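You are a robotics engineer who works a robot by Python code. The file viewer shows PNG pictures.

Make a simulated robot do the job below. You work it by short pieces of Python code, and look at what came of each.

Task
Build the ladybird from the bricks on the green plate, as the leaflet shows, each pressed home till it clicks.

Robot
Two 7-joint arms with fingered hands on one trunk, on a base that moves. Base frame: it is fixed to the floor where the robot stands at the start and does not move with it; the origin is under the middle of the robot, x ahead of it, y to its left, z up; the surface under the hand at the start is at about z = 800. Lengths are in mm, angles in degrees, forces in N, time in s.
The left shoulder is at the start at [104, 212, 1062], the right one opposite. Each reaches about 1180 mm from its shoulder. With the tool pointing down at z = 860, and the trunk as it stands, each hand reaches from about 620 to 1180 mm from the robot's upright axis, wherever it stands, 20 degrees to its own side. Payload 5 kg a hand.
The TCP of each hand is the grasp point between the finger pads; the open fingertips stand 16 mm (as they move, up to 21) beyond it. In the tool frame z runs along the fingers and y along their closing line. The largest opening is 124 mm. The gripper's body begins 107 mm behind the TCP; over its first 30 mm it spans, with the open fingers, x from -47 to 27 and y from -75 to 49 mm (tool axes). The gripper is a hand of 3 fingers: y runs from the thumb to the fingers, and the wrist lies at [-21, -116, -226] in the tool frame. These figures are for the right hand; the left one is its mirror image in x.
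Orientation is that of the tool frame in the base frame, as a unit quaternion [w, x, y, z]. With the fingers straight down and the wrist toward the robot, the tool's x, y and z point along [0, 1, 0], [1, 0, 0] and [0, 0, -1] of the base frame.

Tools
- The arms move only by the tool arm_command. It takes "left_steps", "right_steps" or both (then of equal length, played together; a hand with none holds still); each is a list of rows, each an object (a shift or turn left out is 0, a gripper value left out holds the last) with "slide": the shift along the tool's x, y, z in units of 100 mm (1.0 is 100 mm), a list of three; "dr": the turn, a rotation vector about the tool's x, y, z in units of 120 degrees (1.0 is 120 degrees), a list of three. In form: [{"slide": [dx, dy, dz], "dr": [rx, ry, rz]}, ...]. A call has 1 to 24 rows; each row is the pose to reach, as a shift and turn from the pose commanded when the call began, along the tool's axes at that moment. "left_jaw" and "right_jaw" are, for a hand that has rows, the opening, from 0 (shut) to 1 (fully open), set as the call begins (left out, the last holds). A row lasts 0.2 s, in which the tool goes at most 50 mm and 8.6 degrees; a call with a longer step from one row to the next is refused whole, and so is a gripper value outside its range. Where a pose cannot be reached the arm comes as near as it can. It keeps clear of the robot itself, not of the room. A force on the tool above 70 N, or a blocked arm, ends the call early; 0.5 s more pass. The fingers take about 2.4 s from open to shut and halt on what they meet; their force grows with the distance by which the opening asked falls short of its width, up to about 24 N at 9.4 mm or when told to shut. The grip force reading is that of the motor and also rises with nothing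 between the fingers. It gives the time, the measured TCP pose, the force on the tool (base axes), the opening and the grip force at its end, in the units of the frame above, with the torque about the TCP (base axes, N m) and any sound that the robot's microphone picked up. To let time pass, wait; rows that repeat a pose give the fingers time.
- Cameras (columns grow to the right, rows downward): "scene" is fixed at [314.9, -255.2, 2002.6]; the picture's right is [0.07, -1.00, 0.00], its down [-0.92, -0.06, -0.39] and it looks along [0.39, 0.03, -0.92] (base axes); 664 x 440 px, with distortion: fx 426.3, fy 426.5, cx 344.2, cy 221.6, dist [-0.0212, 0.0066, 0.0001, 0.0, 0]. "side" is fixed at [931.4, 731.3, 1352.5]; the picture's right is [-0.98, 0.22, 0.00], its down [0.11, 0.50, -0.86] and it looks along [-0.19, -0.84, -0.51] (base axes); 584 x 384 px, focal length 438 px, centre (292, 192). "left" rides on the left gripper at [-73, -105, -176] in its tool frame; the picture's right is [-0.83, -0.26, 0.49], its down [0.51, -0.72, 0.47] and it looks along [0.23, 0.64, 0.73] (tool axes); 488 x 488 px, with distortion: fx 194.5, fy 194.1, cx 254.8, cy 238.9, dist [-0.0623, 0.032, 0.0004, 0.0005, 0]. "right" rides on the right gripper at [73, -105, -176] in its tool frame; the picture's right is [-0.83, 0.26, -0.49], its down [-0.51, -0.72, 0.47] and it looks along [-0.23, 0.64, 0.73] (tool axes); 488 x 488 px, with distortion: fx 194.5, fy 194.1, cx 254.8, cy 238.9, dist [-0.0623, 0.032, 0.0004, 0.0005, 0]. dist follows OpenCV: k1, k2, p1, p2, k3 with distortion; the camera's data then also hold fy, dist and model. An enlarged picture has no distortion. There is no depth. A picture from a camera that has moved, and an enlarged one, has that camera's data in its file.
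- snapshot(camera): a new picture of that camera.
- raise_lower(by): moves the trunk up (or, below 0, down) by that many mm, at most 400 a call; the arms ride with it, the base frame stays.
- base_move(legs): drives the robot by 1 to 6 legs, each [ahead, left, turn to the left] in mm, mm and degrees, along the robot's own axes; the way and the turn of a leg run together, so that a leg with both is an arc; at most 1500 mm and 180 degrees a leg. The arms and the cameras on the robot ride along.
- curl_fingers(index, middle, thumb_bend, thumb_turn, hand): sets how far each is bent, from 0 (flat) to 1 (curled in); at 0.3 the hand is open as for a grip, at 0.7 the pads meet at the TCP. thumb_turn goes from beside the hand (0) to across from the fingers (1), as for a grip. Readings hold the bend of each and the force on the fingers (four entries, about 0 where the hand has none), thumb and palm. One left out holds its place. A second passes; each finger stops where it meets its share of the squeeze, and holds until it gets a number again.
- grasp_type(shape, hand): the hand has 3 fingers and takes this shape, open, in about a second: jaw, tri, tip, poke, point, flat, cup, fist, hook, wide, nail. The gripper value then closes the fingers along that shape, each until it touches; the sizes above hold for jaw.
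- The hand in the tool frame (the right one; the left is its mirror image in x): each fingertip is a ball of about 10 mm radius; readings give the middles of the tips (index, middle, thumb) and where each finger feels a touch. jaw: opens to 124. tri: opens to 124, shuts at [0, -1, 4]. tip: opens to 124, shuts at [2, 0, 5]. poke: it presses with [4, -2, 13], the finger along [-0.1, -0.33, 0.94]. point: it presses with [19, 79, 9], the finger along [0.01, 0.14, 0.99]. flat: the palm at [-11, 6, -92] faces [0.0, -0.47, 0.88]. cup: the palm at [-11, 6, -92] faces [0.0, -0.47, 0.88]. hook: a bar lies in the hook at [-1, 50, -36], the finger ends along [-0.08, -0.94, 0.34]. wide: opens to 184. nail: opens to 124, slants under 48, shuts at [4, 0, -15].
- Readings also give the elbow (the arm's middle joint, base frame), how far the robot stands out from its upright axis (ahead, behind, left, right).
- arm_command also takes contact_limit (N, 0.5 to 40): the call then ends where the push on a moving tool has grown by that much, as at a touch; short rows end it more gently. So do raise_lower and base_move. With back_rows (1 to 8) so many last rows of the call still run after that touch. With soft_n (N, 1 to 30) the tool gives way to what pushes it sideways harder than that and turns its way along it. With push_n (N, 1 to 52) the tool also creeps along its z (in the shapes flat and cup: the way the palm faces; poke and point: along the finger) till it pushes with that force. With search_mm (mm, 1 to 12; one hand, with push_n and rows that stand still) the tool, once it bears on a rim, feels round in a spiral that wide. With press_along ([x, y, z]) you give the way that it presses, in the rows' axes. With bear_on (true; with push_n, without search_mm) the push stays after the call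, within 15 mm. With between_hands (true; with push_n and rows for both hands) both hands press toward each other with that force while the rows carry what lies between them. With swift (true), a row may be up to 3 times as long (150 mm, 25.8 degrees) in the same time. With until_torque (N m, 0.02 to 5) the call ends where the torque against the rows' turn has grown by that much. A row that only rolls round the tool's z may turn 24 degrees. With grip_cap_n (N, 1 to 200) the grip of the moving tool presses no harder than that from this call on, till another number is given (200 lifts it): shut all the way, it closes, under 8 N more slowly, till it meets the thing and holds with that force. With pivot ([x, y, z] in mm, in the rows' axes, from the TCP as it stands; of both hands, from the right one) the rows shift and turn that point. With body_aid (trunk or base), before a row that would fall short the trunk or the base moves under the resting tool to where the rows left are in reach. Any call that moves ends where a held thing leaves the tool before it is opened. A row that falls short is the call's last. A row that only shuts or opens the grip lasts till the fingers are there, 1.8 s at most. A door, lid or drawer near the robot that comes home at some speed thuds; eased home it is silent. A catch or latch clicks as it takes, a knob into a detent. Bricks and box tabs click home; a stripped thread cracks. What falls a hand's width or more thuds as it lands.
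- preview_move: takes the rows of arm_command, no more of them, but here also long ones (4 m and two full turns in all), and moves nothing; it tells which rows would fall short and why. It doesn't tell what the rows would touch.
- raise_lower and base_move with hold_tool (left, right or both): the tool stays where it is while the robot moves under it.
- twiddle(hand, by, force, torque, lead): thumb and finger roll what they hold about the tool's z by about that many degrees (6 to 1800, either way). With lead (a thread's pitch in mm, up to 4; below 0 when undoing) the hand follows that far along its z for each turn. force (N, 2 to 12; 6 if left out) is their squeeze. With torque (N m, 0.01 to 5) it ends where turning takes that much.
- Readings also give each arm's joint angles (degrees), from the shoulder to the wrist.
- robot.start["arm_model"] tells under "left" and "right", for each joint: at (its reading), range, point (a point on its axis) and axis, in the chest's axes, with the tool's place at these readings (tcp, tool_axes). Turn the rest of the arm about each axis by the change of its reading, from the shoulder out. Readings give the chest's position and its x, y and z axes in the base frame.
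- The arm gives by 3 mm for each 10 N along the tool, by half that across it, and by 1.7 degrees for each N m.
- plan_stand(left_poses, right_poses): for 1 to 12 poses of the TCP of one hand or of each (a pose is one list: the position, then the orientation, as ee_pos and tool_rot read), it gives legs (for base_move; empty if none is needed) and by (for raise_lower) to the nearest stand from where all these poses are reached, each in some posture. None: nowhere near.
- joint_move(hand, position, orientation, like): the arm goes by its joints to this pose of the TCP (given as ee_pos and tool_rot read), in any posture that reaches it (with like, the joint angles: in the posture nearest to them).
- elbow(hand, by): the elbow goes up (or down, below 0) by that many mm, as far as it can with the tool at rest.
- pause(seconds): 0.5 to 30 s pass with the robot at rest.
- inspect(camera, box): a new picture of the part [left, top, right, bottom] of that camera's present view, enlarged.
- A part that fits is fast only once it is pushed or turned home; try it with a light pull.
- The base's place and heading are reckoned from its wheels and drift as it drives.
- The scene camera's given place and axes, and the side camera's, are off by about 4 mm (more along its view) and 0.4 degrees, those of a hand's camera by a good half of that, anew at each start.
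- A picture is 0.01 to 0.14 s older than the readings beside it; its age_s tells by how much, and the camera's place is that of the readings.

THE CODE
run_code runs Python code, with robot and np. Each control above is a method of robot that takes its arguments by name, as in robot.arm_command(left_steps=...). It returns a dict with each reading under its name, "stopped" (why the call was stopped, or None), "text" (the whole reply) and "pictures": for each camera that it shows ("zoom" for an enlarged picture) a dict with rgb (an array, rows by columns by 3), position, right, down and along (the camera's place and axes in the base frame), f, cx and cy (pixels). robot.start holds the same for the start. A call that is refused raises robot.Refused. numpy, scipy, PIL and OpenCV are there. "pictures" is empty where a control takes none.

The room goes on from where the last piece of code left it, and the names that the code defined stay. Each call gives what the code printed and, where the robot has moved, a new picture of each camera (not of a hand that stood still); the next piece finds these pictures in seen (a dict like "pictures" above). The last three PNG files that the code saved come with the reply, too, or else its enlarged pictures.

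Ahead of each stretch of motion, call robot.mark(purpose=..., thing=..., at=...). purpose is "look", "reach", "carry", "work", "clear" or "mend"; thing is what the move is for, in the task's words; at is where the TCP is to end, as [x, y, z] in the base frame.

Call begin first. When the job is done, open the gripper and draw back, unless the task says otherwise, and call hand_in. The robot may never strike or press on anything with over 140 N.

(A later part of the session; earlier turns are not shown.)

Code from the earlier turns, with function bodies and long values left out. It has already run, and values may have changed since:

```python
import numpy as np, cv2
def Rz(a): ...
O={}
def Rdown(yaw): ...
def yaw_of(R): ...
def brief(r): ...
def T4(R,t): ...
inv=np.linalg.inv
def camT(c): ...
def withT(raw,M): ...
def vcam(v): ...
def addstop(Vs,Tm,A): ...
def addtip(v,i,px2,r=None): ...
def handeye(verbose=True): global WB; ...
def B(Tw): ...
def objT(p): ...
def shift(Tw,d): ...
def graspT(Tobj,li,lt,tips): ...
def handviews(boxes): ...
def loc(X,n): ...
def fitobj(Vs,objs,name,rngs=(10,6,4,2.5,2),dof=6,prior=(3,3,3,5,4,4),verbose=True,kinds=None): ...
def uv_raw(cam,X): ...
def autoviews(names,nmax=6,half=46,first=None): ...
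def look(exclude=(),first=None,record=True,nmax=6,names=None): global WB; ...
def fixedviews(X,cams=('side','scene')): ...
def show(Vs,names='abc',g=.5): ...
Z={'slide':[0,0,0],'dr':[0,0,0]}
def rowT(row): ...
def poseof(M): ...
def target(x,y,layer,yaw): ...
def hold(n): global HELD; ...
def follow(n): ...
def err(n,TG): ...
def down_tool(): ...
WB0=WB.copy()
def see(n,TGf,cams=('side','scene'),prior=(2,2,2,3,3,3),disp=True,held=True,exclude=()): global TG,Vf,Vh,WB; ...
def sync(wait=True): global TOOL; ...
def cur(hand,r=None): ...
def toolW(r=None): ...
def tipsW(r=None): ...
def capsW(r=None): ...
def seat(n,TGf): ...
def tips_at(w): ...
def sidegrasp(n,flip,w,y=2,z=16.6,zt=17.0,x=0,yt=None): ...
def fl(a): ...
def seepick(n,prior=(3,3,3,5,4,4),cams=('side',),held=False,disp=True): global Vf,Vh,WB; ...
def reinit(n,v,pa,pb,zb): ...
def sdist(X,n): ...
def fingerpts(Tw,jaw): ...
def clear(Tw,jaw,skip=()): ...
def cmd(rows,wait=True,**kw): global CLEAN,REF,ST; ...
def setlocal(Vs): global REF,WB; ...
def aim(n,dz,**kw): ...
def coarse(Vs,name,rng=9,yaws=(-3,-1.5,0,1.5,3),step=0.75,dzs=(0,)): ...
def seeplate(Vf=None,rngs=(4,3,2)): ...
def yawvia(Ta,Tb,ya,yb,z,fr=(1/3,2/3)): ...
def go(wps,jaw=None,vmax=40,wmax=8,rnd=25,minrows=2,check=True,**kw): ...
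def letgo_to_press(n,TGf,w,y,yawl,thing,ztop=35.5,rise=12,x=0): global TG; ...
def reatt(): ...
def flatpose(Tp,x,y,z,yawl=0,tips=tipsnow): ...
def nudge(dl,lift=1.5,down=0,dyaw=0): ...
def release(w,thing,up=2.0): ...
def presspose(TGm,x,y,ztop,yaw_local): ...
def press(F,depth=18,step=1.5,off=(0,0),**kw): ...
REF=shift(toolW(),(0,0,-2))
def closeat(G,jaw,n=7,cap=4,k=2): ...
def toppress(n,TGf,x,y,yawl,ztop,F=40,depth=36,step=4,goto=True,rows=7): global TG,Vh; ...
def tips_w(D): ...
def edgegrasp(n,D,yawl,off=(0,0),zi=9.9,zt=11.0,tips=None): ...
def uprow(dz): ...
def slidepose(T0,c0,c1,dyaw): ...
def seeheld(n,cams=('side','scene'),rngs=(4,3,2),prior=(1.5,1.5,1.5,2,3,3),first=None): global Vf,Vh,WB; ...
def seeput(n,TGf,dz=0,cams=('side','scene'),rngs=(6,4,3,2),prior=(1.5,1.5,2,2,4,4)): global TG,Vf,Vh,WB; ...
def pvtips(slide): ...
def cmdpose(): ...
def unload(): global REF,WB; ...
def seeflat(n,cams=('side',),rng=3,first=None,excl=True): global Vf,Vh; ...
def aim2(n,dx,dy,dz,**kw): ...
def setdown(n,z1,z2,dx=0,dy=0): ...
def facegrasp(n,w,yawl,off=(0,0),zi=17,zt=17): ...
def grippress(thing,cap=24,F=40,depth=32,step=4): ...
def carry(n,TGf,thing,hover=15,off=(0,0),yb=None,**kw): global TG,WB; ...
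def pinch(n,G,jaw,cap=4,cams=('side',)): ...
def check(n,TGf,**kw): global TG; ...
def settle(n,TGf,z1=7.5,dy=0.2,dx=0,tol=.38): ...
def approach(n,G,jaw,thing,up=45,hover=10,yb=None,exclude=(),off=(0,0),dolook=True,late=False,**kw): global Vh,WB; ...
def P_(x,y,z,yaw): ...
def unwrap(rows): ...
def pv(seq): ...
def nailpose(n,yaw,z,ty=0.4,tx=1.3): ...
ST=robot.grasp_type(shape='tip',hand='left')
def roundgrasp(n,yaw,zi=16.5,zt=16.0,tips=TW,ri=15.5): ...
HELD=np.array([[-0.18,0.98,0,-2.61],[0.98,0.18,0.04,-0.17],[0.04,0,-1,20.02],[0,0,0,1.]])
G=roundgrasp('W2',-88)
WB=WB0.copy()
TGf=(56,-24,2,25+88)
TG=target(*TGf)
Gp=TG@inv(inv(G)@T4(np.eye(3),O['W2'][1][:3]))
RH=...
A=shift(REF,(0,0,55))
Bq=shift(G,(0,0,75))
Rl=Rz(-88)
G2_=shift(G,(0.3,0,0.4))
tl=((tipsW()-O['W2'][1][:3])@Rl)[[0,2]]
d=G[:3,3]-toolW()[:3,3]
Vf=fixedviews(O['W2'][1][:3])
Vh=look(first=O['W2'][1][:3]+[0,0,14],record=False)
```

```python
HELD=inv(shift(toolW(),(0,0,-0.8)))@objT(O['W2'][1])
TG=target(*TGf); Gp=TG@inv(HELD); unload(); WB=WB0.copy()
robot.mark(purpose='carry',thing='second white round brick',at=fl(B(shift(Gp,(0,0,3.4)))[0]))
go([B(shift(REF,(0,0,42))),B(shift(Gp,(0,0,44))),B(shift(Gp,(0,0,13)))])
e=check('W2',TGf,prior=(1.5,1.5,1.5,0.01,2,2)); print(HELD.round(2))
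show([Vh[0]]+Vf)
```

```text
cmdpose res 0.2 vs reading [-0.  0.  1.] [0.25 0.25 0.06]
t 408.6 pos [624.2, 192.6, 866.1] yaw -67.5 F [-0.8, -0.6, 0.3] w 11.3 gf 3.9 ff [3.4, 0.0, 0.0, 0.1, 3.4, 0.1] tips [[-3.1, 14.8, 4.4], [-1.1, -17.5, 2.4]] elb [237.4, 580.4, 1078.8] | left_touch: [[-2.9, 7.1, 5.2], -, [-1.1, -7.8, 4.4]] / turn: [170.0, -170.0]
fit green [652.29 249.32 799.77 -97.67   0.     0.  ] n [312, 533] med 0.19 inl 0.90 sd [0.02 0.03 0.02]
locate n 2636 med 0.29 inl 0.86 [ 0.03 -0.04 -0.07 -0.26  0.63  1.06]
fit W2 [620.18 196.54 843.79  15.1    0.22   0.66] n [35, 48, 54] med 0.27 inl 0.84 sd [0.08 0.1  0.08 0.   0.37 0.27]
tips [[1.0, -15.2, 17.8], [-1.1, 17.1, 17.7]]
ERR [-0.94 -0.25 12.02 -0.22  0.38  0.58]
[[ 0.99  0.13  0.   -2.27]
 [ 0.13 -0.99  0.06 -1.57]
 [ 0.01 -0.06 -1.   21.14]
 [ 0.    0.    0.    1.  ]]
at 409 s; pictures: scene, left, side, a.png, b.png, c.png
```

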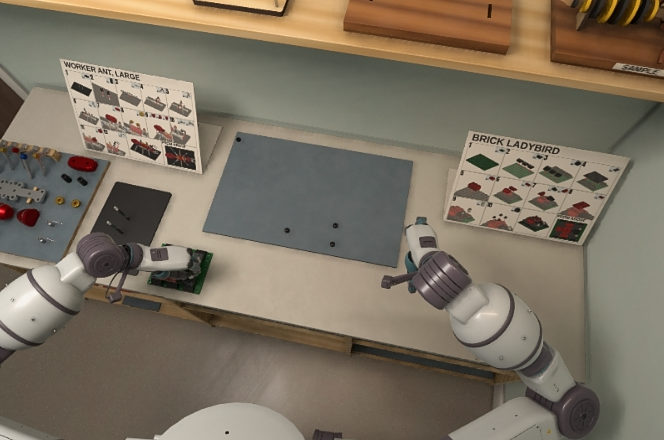

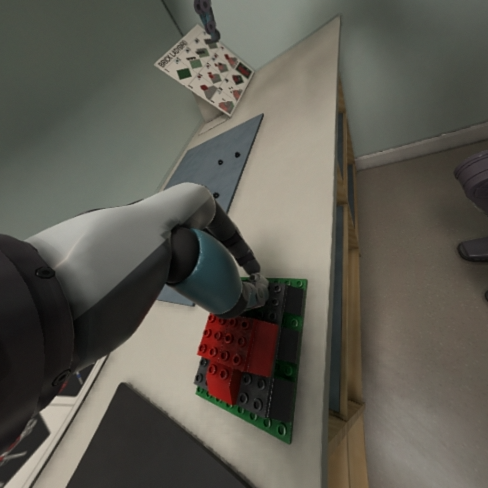

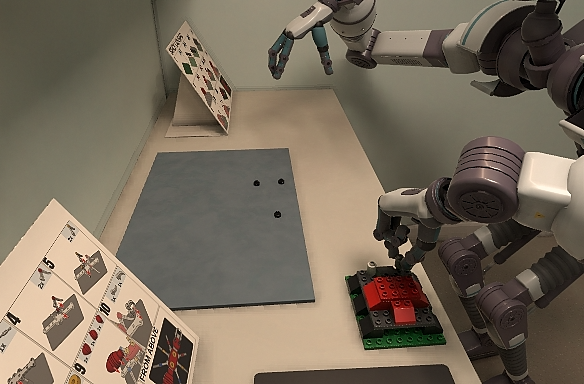

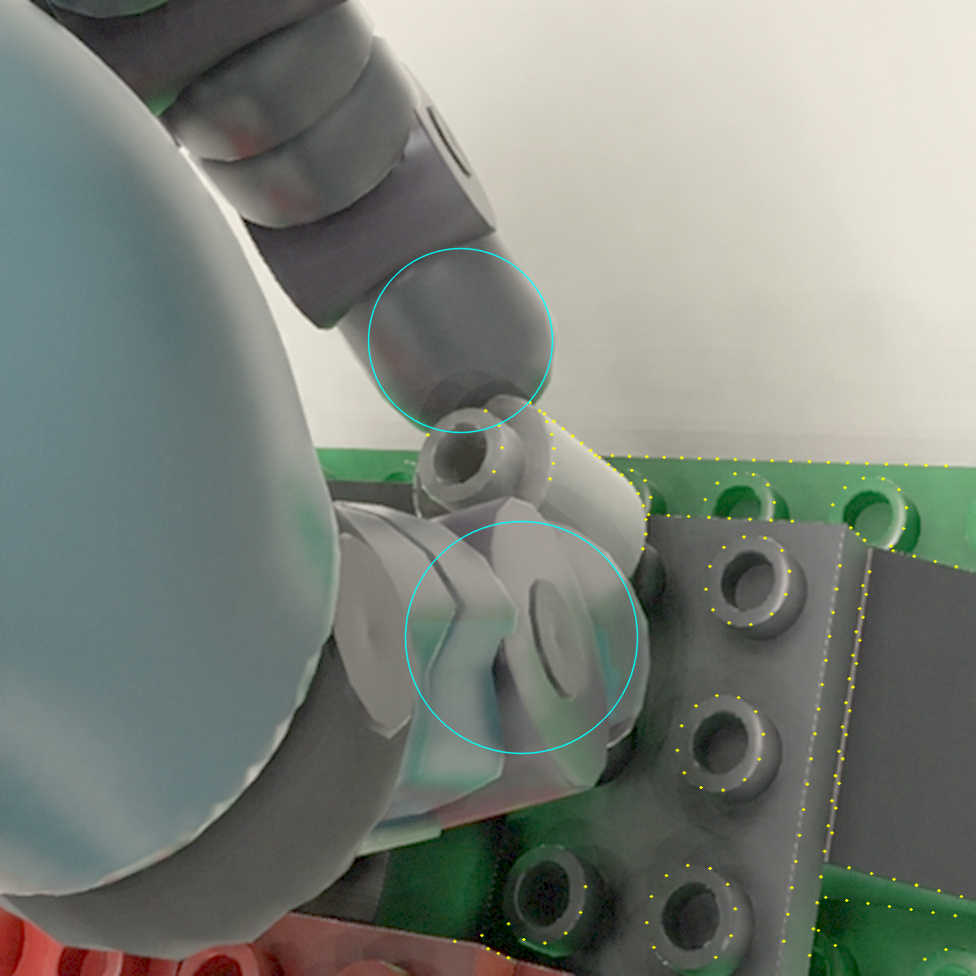

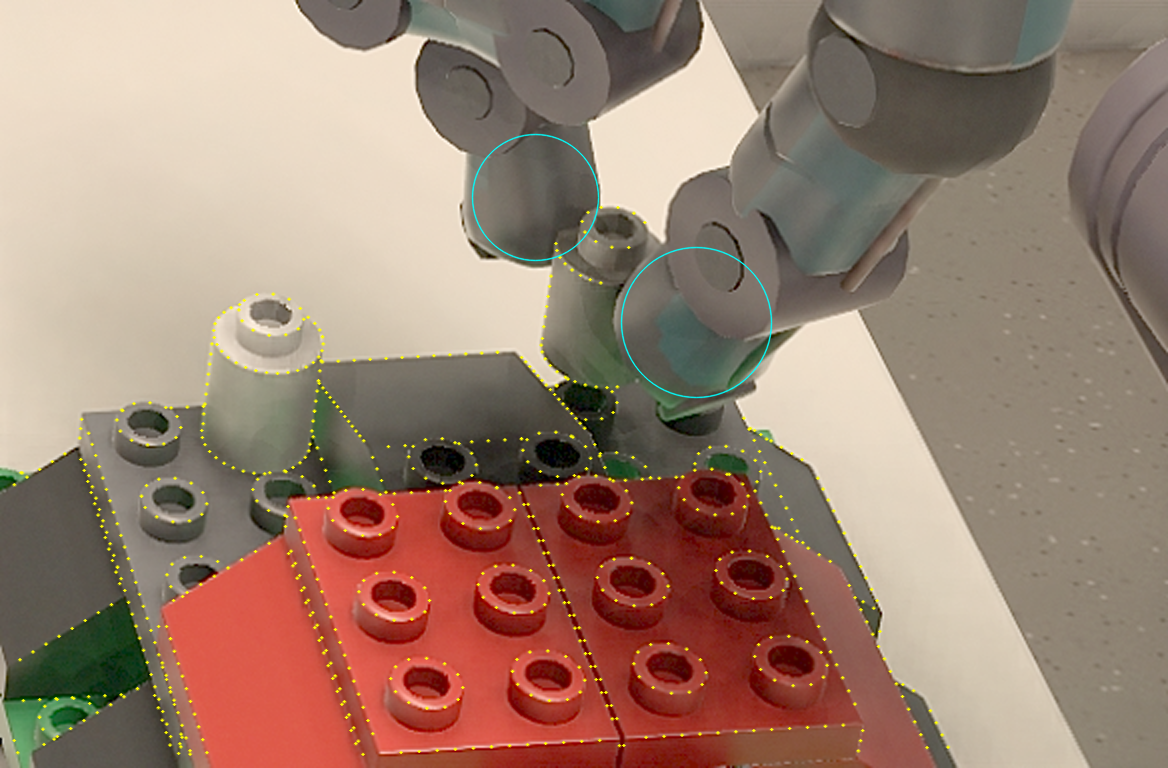

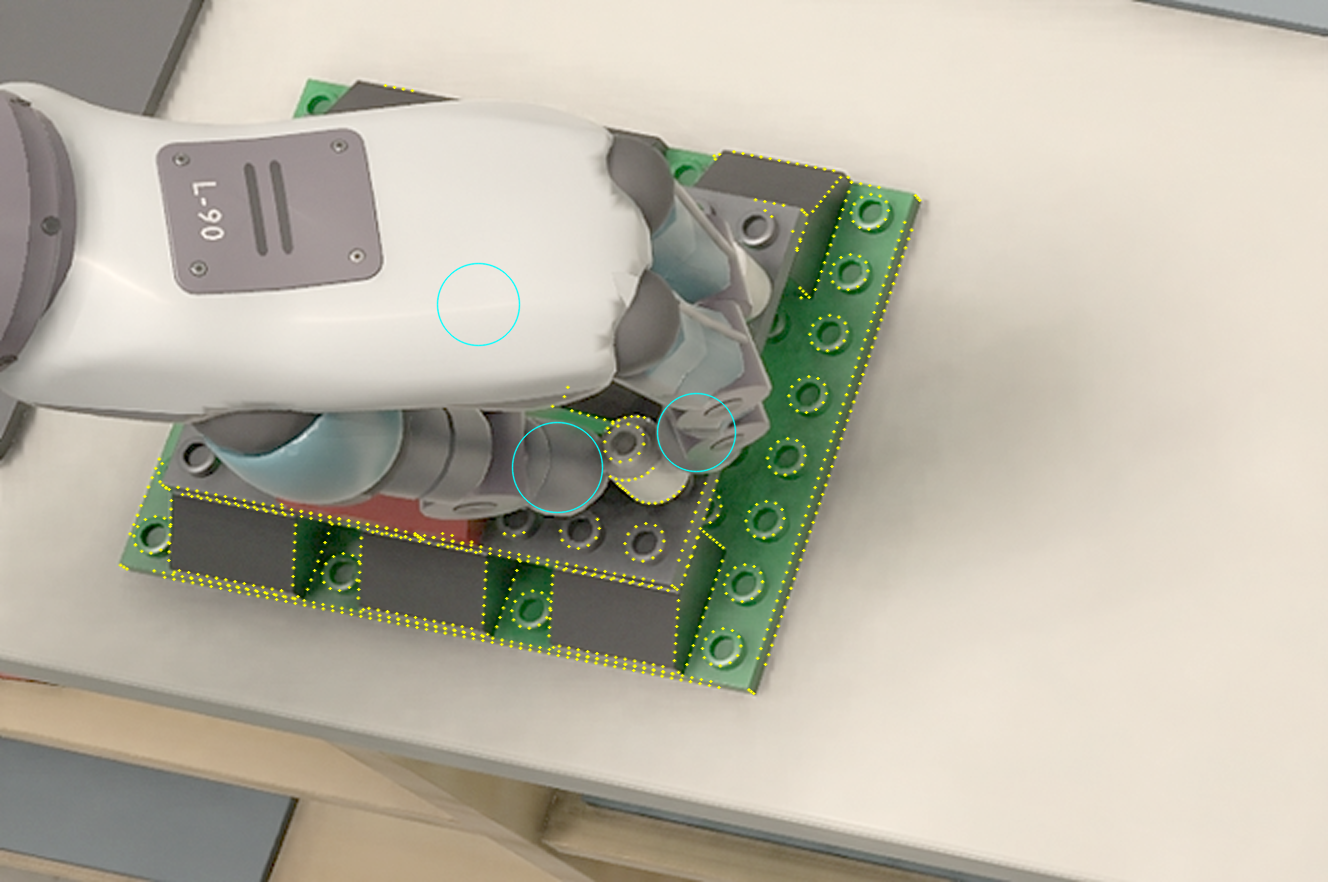

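```python
PRI=(1,1,1,0.01,2,2)
setdown('W2',8,2.7,dx=-0.3,dy=-0.05)
e=check('W2',TGf,prior=PRI); print(HELD.round(2))
show([Vh[0]]+Vf)
```

```text
t 409.6 pos [625.2, 193.8, 856.5] yaw -67.0 F [-0.6, -0.6, 1.3] w 11.4 gf 4.3 ff [3.8, 0.0, 0.1, 0.0, 3.8, 0.1] tips [[-3.1, 14.8, 4.4], [-1.1, -17.5, 2.4]] elb [235.8, 580.3, 1078.8] | left_touch: [[-3.4, 7.0, 4.6], -, [-1.1, -7.5, 3.9]] / turn: [170.0, -170.0]
fit green [652.29 249.32 799.77 -97.68   0.     0.  ] n [312, 536] med 0.19 inl 0.90 sd [0.02 0.03 0.02]
locate n 3133 med 0.30 inl 0.85 [-0.06 -0.03  0.04  0.93  0.26  0.64]
fit W2 [620.15 197.95 835.92  15.62  -0.34   0.01] n [37, 38, 55] med 0.26 inl 0.82 sd [0.09 0.11 0.08 0.   0.38 0.29]
tips [[1.1, -15.3, 17.3], [-1.1, 17.0, 17.6]]
ERR [-0.6   1.12  4.15  0.3  -0.32  0.1 ]
[[ 0.99  0.13  0.01 -2.32]
 [ 0.13 -0.99  0.05 -1.43]
 [ 0.01 -0.05 -1.   20.86]
 [ 0.    0.    0.    1.  ]]
at 410 s; pictures: scene, left, side, a.png, b.png, c.png
```

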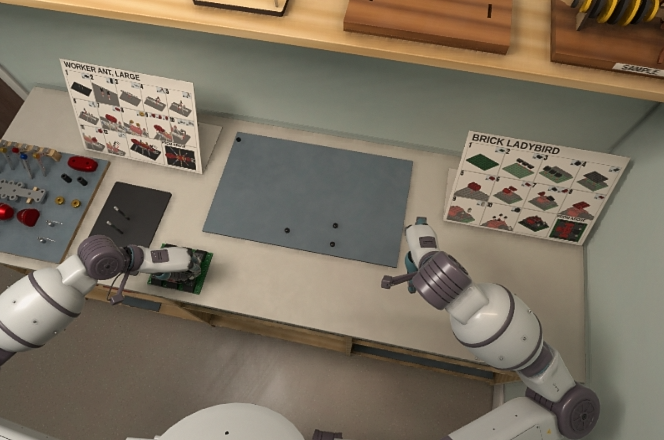

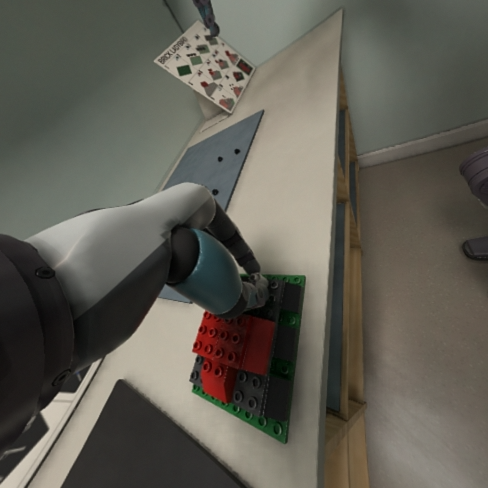

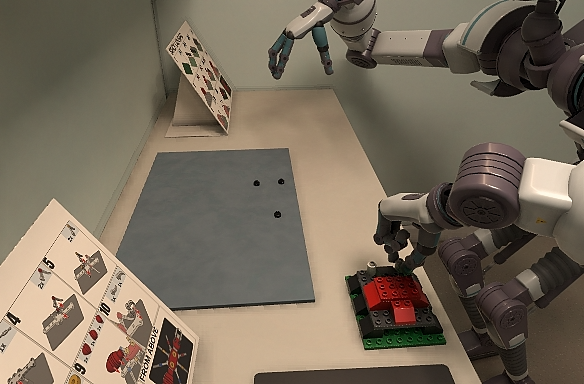

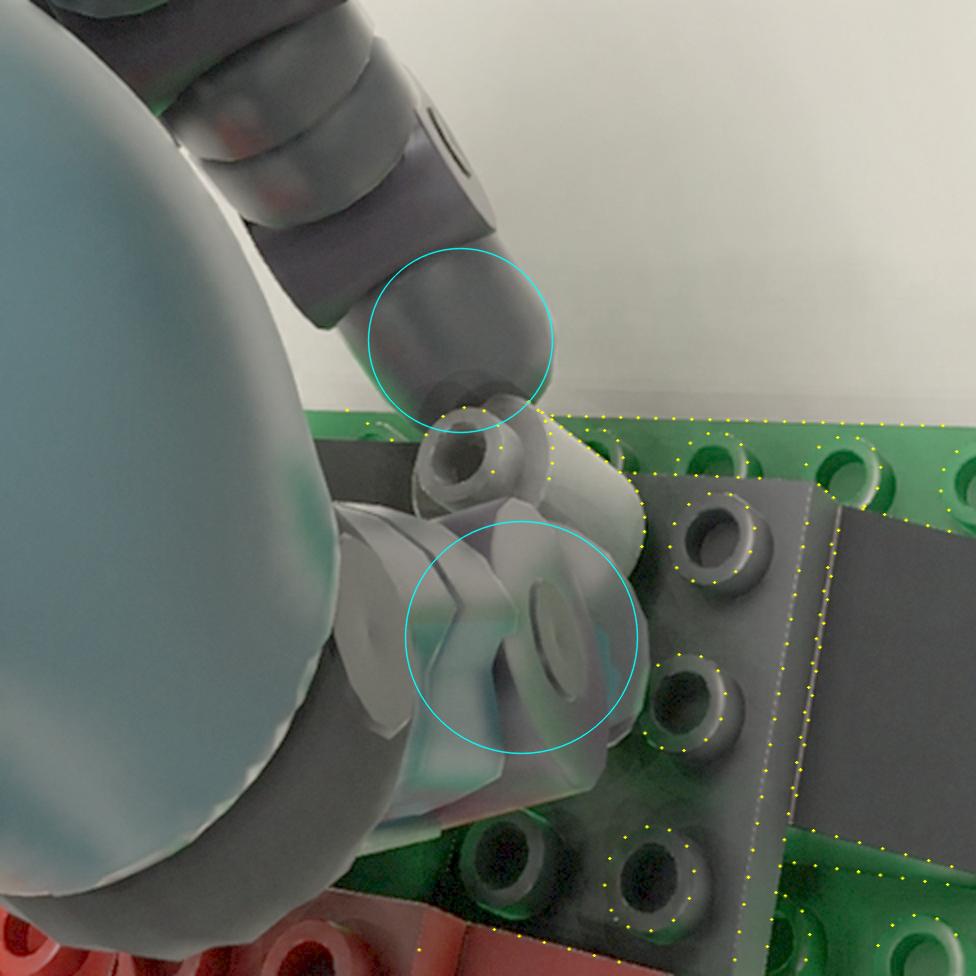

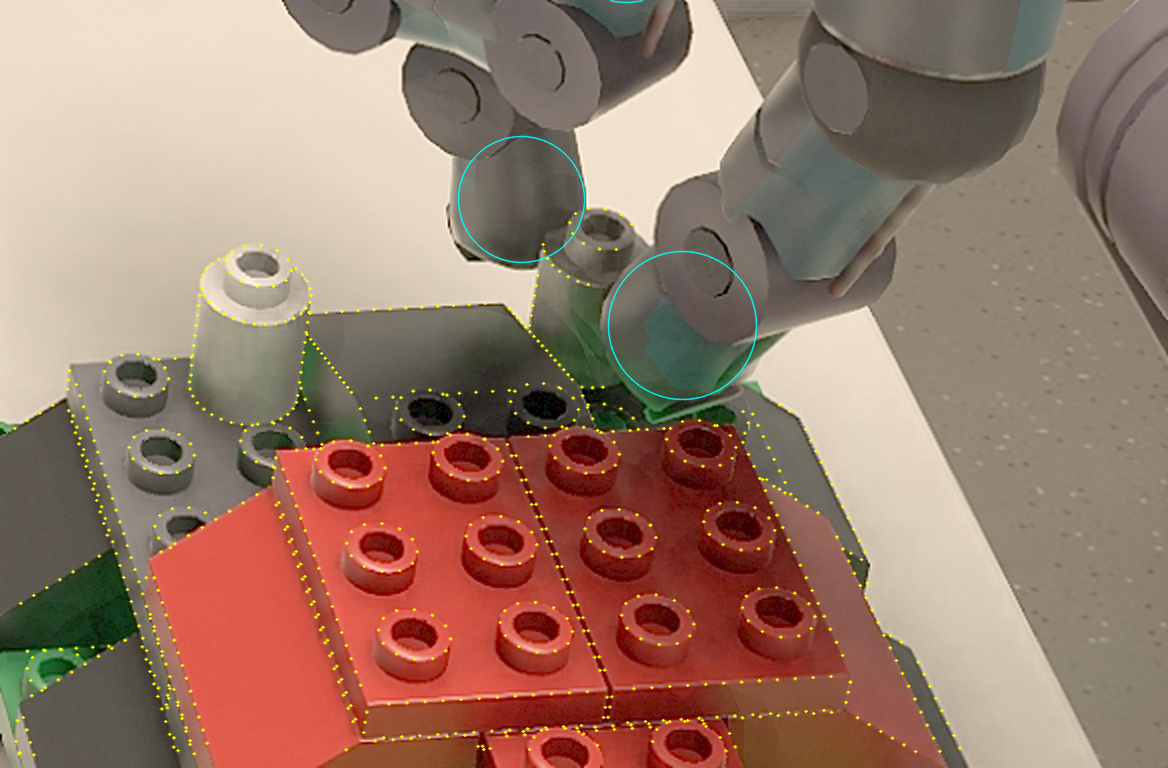

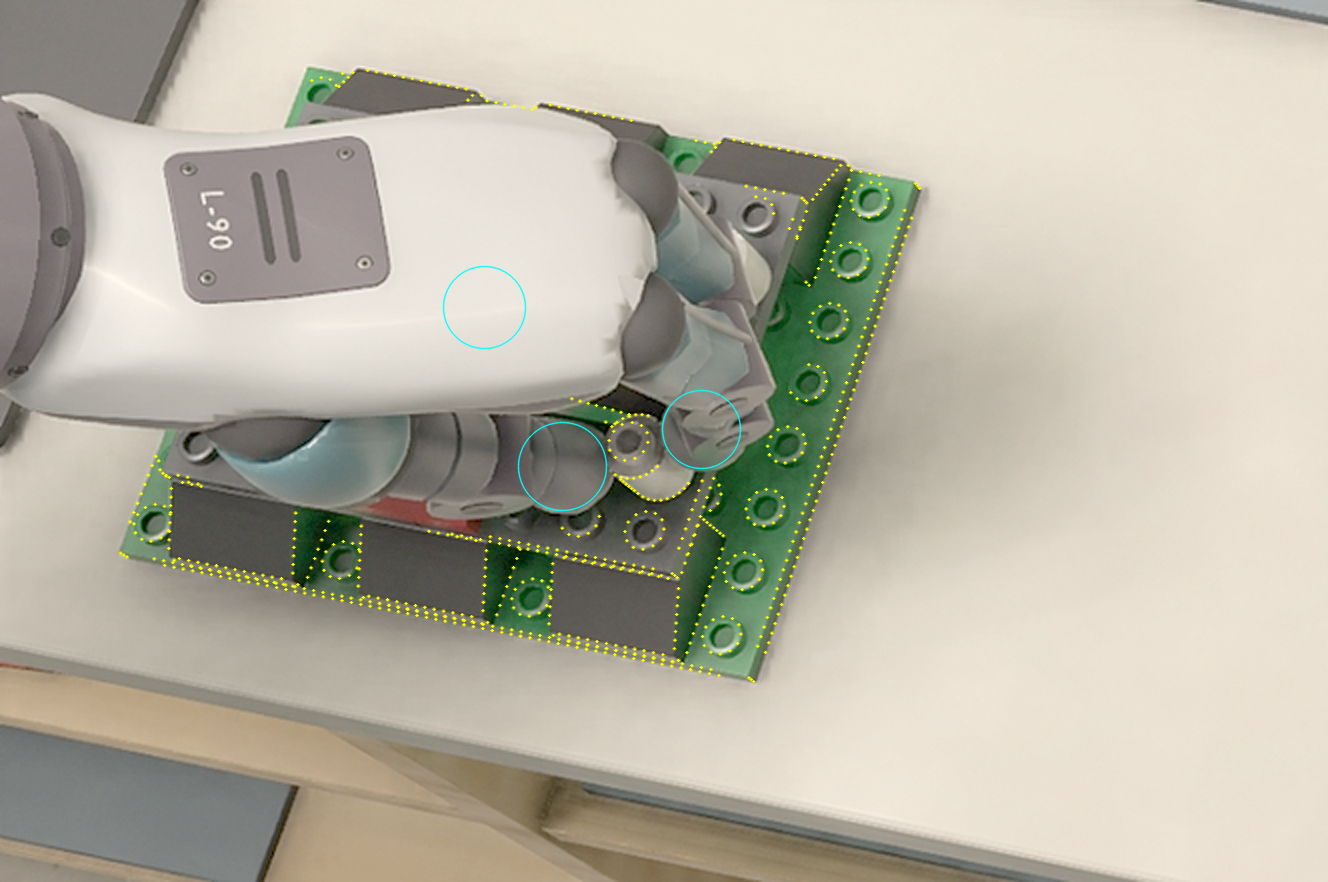

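```python
nudge([0.55,-1.1],lift=1.4,down=0.8)
e=check('W2',TGf,prior=PRI)
show([Vh[0]]+Vf[:1])
```

```text
t 410.6 pos [625.2, 193.5, 855.7] yaw -67.0 F [-0.5, 0.0, 0.3] w 11.3 gf 4.0 ff [3.7, 0.0, 0.1, 0.1, 3.6, 0.0] tips [[-3.1, 14.8, 4.4], [0.3, -16.6, 2.4]] elb [234.3, 581.0, 1077.3] | left_touch: [[-2.5, 6.8, 5.1], -, [-0.4, -8.3, 4.2]] / turn: [170.0, -170.0]
fit green [652.39 249.33 799.77 -97.63   0.     0.  ] n [309, 523] med 0.18 inl 0.90 sd [0.02 0.03 0.02]
locate n 3135 med 0.32 inl 0.84 [-0.   -0.    0.    1.3   0.9  -0.77]
fit W2 [621.08 197.01 835.12  15.61  -0.37   1.98] n [37, 31, 53] med 0.24 inl 0.87 sd [0.09 0.11 0.09 0.   0.37 0.3 ]
tips [[0.5, -15.4, 17.4], [-0.2, 16.2, 17.5]]
ERR [-0.08  0.01  3.35  0.25  0.17  2.01]
at 411 s; pictures: scene, side, a.png, b.png
```

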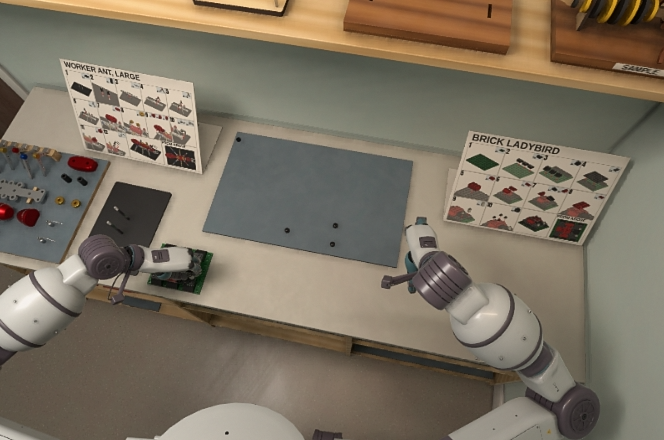

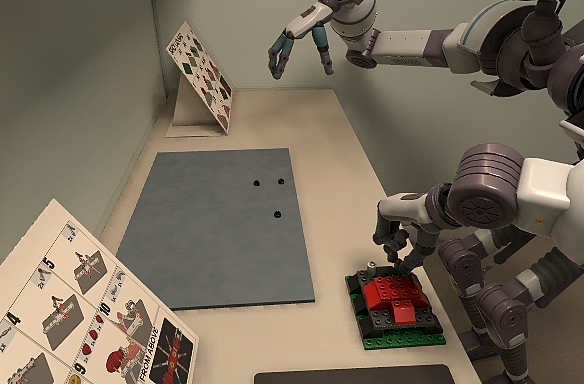

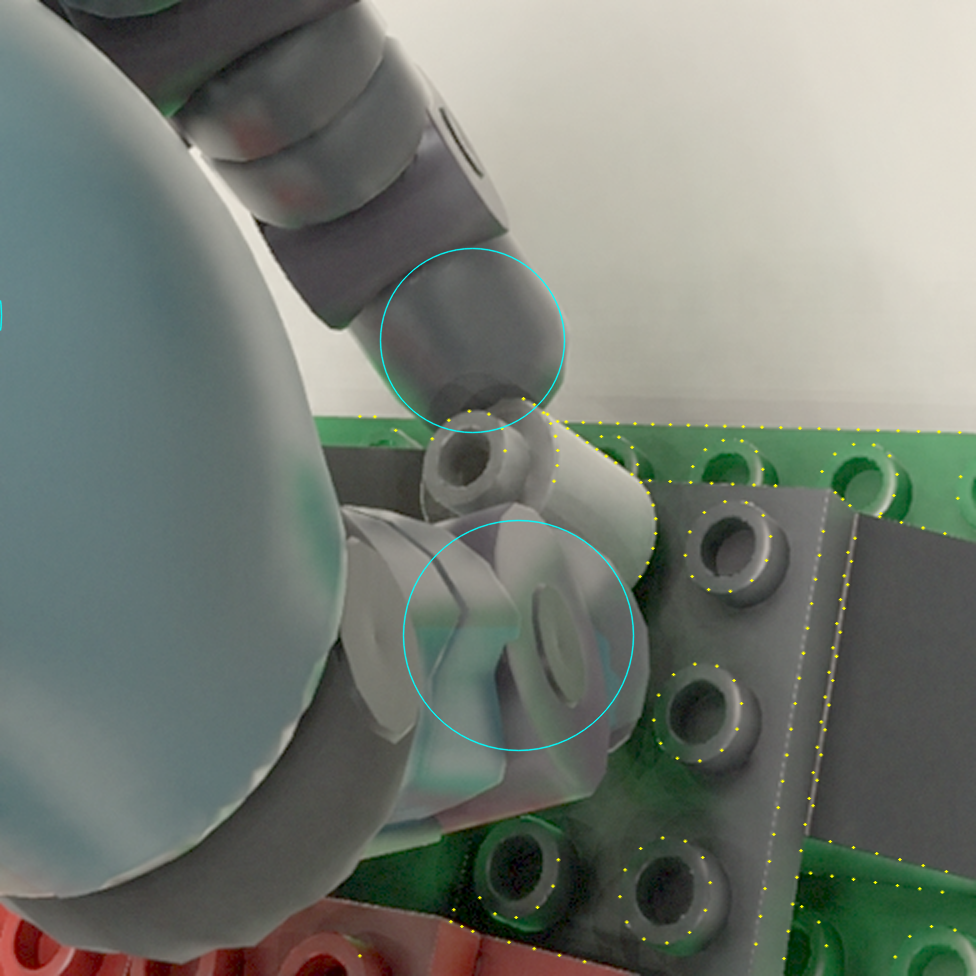

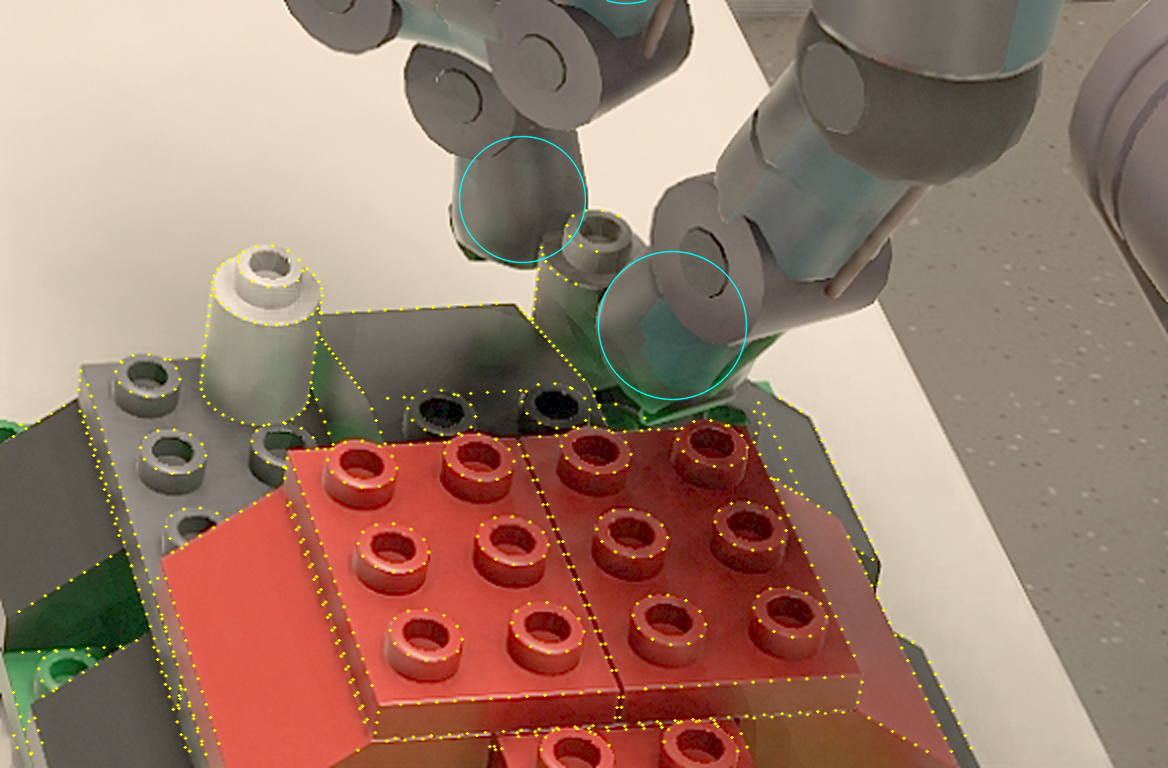

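```python
robot.mark(purpose='work',thing='second white round brick',at=fl(cur('left')[0]-[0,0,3.4]))
cmd([uprow(-1.2)]*2,left_jaw=0,grip_cap_n=14,wait=False)
r=press(13,depth=15,step=1.5,off=(-0.35,0))
e=check('W2',TGf,prior=PRI); print(HELD.round(2))
show([Vh[0]]+Vf)
```

```text
t 411.3 pos [624.8, 193.1, 856.4] yaw -67.0 F [0.0, -0.3, 1.3] w 12.5 gf 14.0 ff [12.4, 0.1, 0.1, 0.0, 12.5, 0.1] tips [[-3.7, 14.5, 4.7], [0.3, -16.6, 2.4]] elb [234.3, 581.0, 1077.3] | left_touch: [[-2.0, 6.6, 6.0], -, [0.1, -9.3, 3.5]] / turn: [170.0, -170.0]
t 413.6 pos [626.6, 193.2, 851.0] yaw -66.9 F [0.0, 1.4, 3.8] w 12.4 gf 13.9 ff [13.0, 0.0, 0.1, 0.0, 15.7, 0.0] tips [[-3.7, 14.5, 4.7], [-0.3, -15.5, 3.7]] elb [233.9, 580.7, 1075.4] STOPPED:stopped in row 9 (left hand): force | left_touch: [[-2.2, 7.4, 4.1], -, [-0.4, -8.8, 4.0]] / turn: [170.0, -170.0] / heard: click
fit green [653.12 248.91 799.77 -97.35   0.     0.  ] n [304, 543] med 0.18 inl 0.93 sd [0.02 0.03 0.02]
locate n 2458 med 0.30 inl 0.83 [-0.04 -0.05  0.07  0.16 -0.73  0.55]
fit W2 [622.13 196.36 831.87  15.72   0.63   0.78] n [35, 29, 47] med 0.21 inl 0.87 sd [0.11 0.13 0.09 0.   0.42 0.33]
tips [[-0.1, -15.1, 16.4], [-0.5, 15.0, 15.0]]
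ERR [-0.05 -0.07  0.1   0.07  0.82  0.58]
[[ 0.99  0.13  0.02 -1.94]
 [ 0.13 -0.99  0.08 -1.77]
 [ 0.03 -0.08 -1.   19.84]
 [ 0.    0.    0.    1.  ]]
at 414 s; pictures: scene, left, side, a.png, b.png, c.png
```

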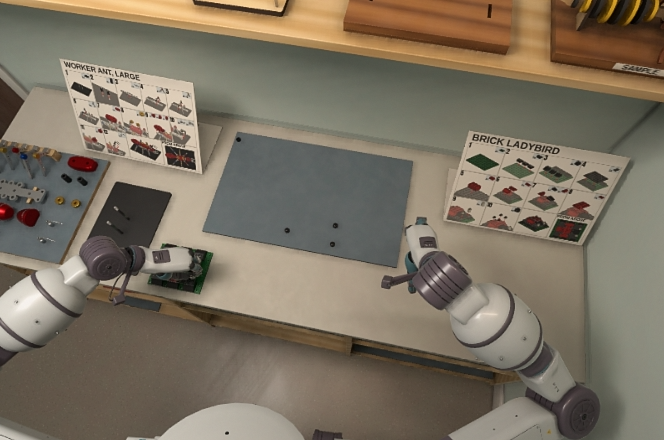

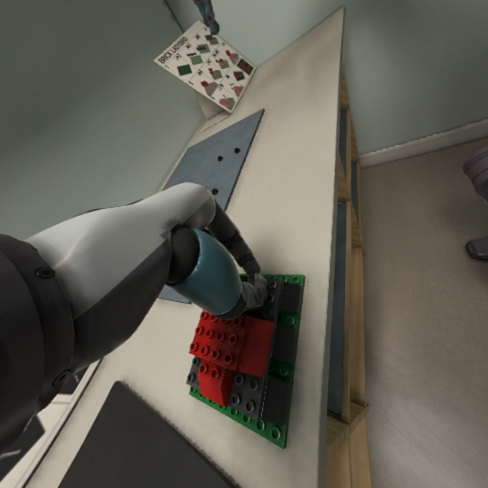

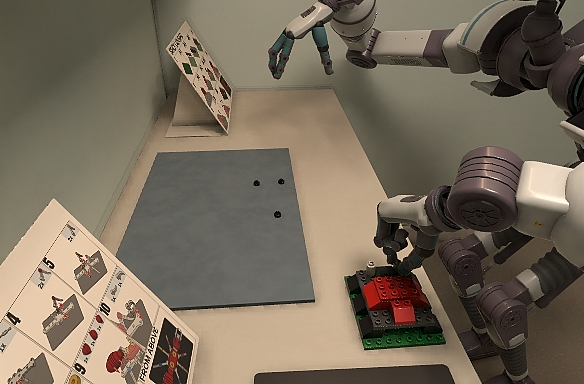

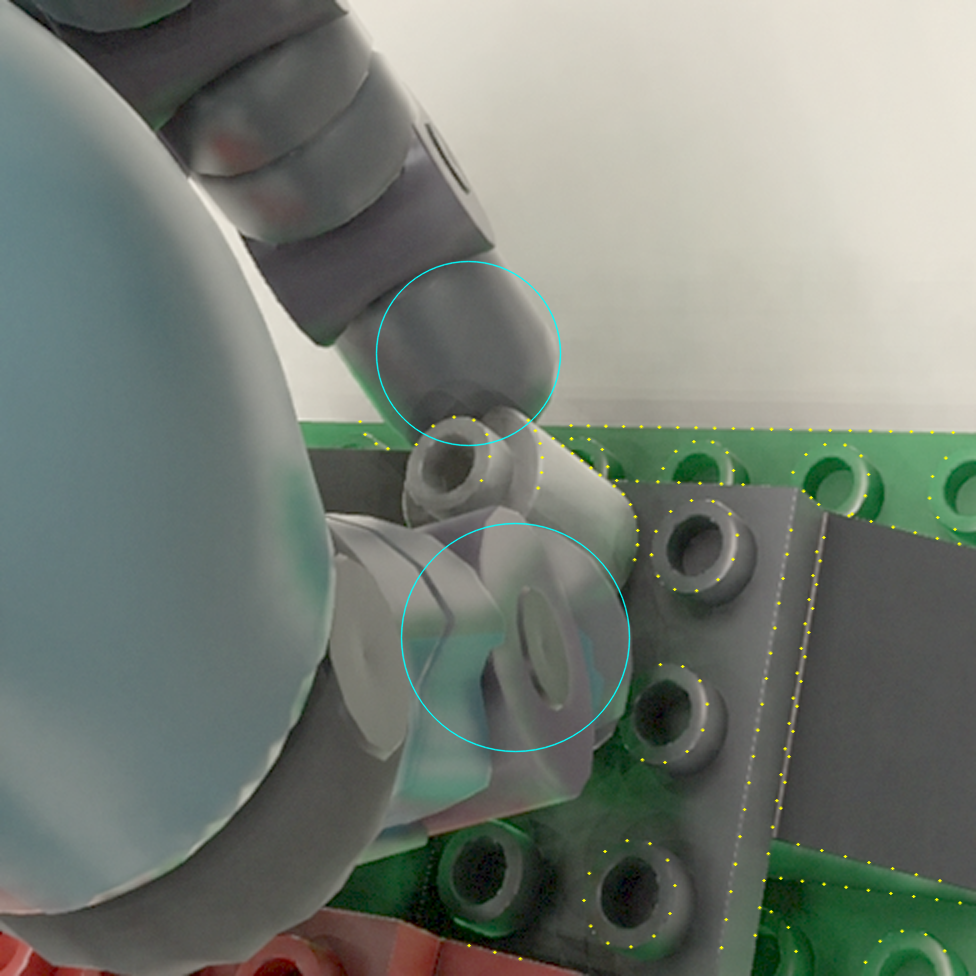

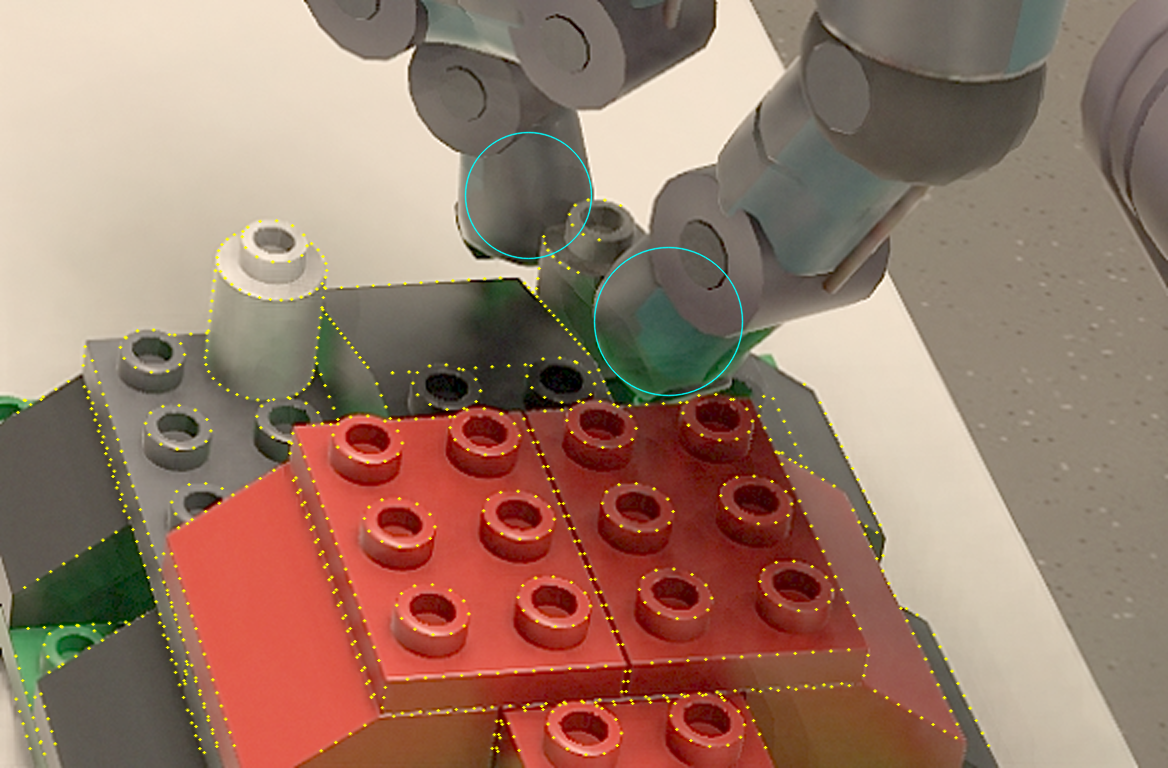

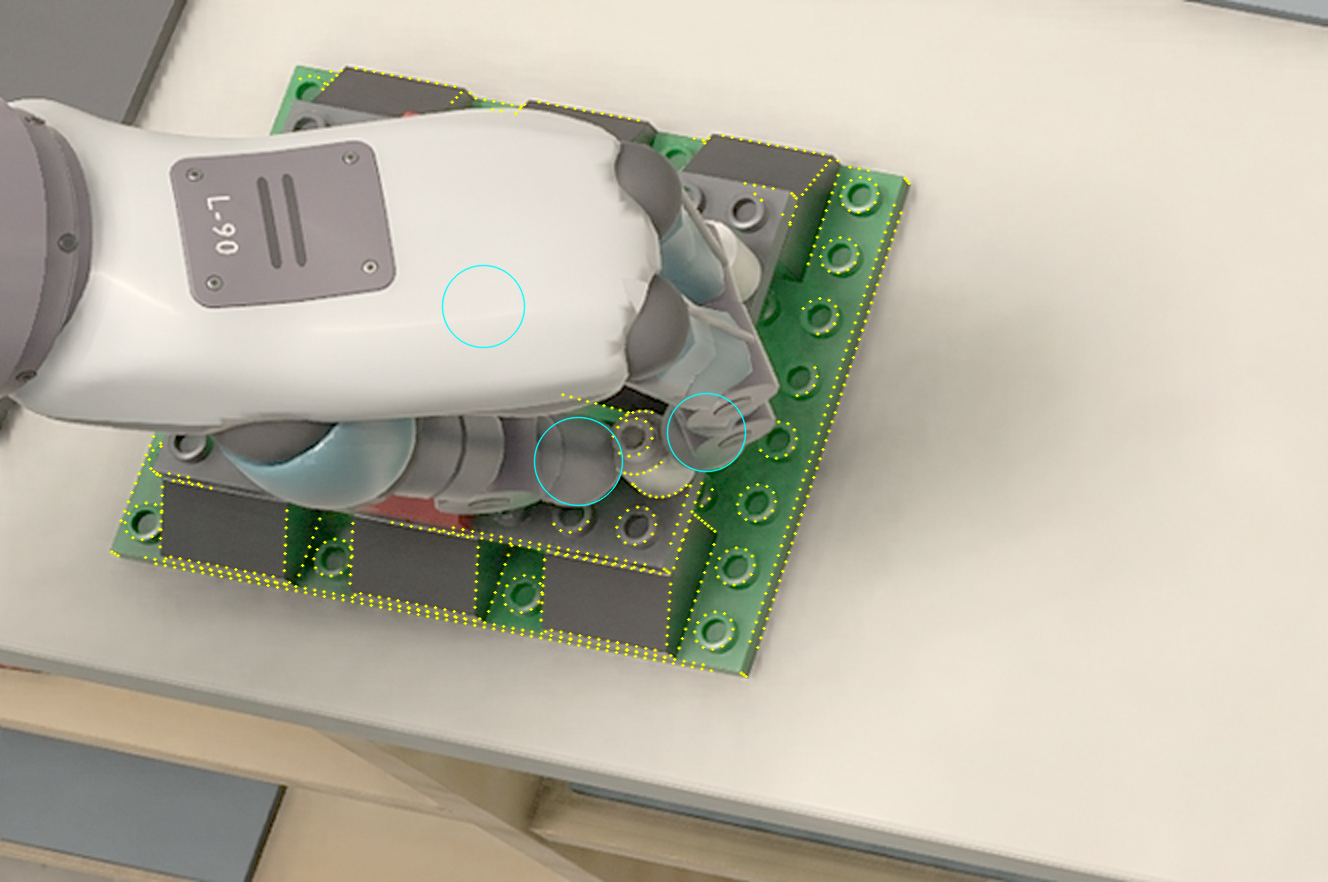

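```python
seat('W2',TGf)
G=nailpose('D2',-53,-3.5,ty=0.3,tx=3.5)
unload(); WB=WB0.copy(); p0,R0=B(REF)
pv([shift(REF,(0,0,45)),shift(G,(0,0,60)),G])
release(25,'second white round brick',up=1.5)
assert ST['left_finger forces'][0]<1 and ST['left_finger forces'][4]<1
go([B(shift(REF,(0,0,42)))],vmax=25,check=False)
robot.mark(purpose='reach',thing='black round plate',at=fl(B(G)[0]))
ST=robot.grasp_type(shape='nail',hand='left'); sync(); print(brief(ST))
go([B(shift(G,(0,0,60))),B(shift(G,(0,0,16)))],jaw=24/124,grip_cap_n=8,vmax=32)
seeplate()
Vh=look(first=O['D2'][1][:3]+[0,0,6]); Vf=fixedviews(O['D2'][1][:3])
Rl=Rz(-53); print(((tipsW()-O['D2'][1][:3])@Rl).round(1), 'to go',G[:3,3]-toolW()[:3,3])
show([Vh[0]]+Vf)
```

```text
cmdpose res 0.3 vs reading [-0.7  0.7  0.2] [ 0.03 -0.07 -0.14]
every row is in reach
t 414.6 pos [624.7, 192.4, 853.2] yaw -66.9 F [1.5, -0.6, 2.3] w 26.2 gf 0.1 ff [0.0, 0.1, 0.1, 0.0, 1.5, 0.0] tips [[-1.7, 21.5, 5.0], [0.2, -21.5, 3.3]] elb [233.7, 579.1, 1077.8] | left_mean force: [0.4, -0.18, 1.28] / left_touch: [-, -, [-4.1, -25.9, 16.2]] / turn: [170.0, -170.0]
Traceback (most recent call last):
  File "code193", line 6, in <module>
    assert ST['left_finger forces'][0]<1 and ST['left_finger forces'][4]<1
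           ^^^^^^^^^^^^^^^^^^^^^^^^^^^^^^^^^^^^^^^^^^^^^^^^^^^^^^^^^^^^^^^
AssertionError
at 415 s; pictures: scene, left, side
```

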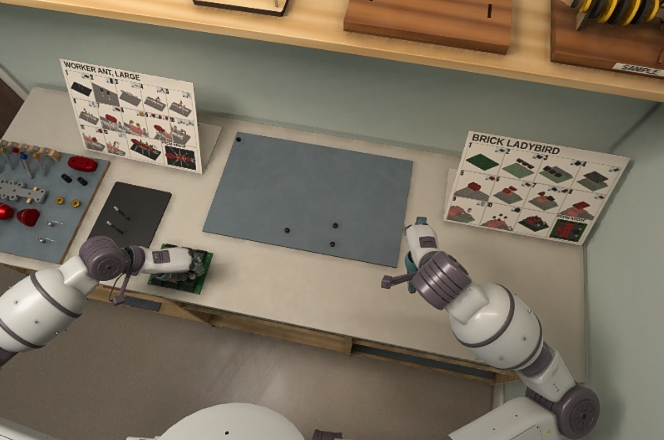

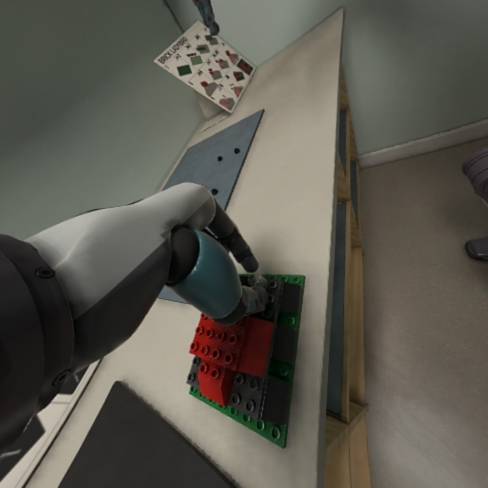

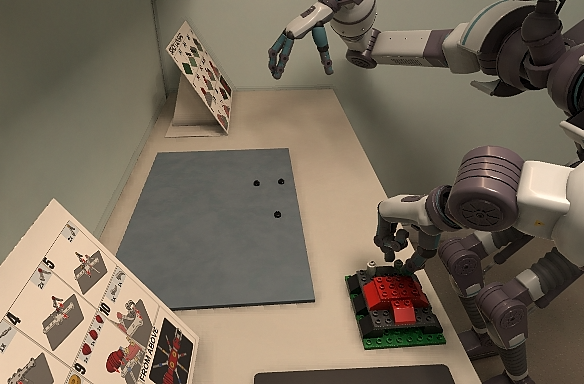

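```python
go([B(shift(REF,(0,0,42)))],vmax=25,check=False)
robot.mark(purpose='reach',thing='black round plate',at=fl(B(G)[0]))
ST=robot.grasp_type(shape='nail',hand='left'); sync(); print(brief(ST))
go([B(shift(G,(0,0,60))),B(shift(G,(0,0,16)))],jaw=24/124,grip_cap_n=8,vmax=28)
if abs(ST['left_grip_width']-24)>4: cmd([Z]*2)
seeplate()
Vh=look(first=O['D2'][1][:3]+[0,0,6]); Vf=fixedviews(O['D2'][1][:3])
Rl=Rz(-53); print(((tipsW()-O['D2'][1][:3])@Rl).round(1), 'to go',G[:3,3]-toolW()[:3,3])
show([Vh[0]]+Vf)
```

```text
t 415.6 pos [625.5, 192.5, 895.8] yaw -66.9 F [0.0, 0.4, 0.1] w 28.4 gf 0.1 ff [0.1, 0.0, 0.0, 0.0, 0.0, 0.0] tips [[-2.4, 23.0, 5.4], [0.3, -23.8, 3.8]] elb [236.5, 579.2, 1083.3] | turn: [160.0, -170.0]
t 416.5 pos [625.6, 192.4, 895.5] yaw -66.9 F [-0.7, 0.0, 0.1] w 117.5 gf 0.0 ff [0.1, 0.0, 0.1, 0.0, 0.1, 0.1] tips [[0.0, 69.8, 2.0], [0.1, -71.7, 3.1]] elb [236.5, 579.2, 1083.3]
t 420.0 pos [793.6, -56.8, 820.1] yaw -53.3 F [0.4, 1.3, 0.7] w 23.8 gf 0.1 ff [0.1, 0.0, 0.0, 0.0, 0.1, 0.0] tips [[-4.6, 22.2, -14.3], [-2.3, -23.3, -16.3]] elb [502.7, 419.3, 1074.1] | turn: [180.0, -160.0]
fit green [652.46 248.7  799.77 -97.52   0.     0.  ] n [318, 579] med 0.18 inl 0.92 sd [0.02 0.03 0.02]
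locate n 200 med 0.29 inl 0.94 [ 0.05 -0.11  0.02 -0.65  1.01  0.74]
[[ 23.4  -1.   25.4]
 [ -2.2  16.4  68.1]
 [-22.1   1.5  27.4]] to go [ -0.74   0.58 -14.62]
at 420 s; pictures: scene, left, side, a.png, b.png, c.png
```

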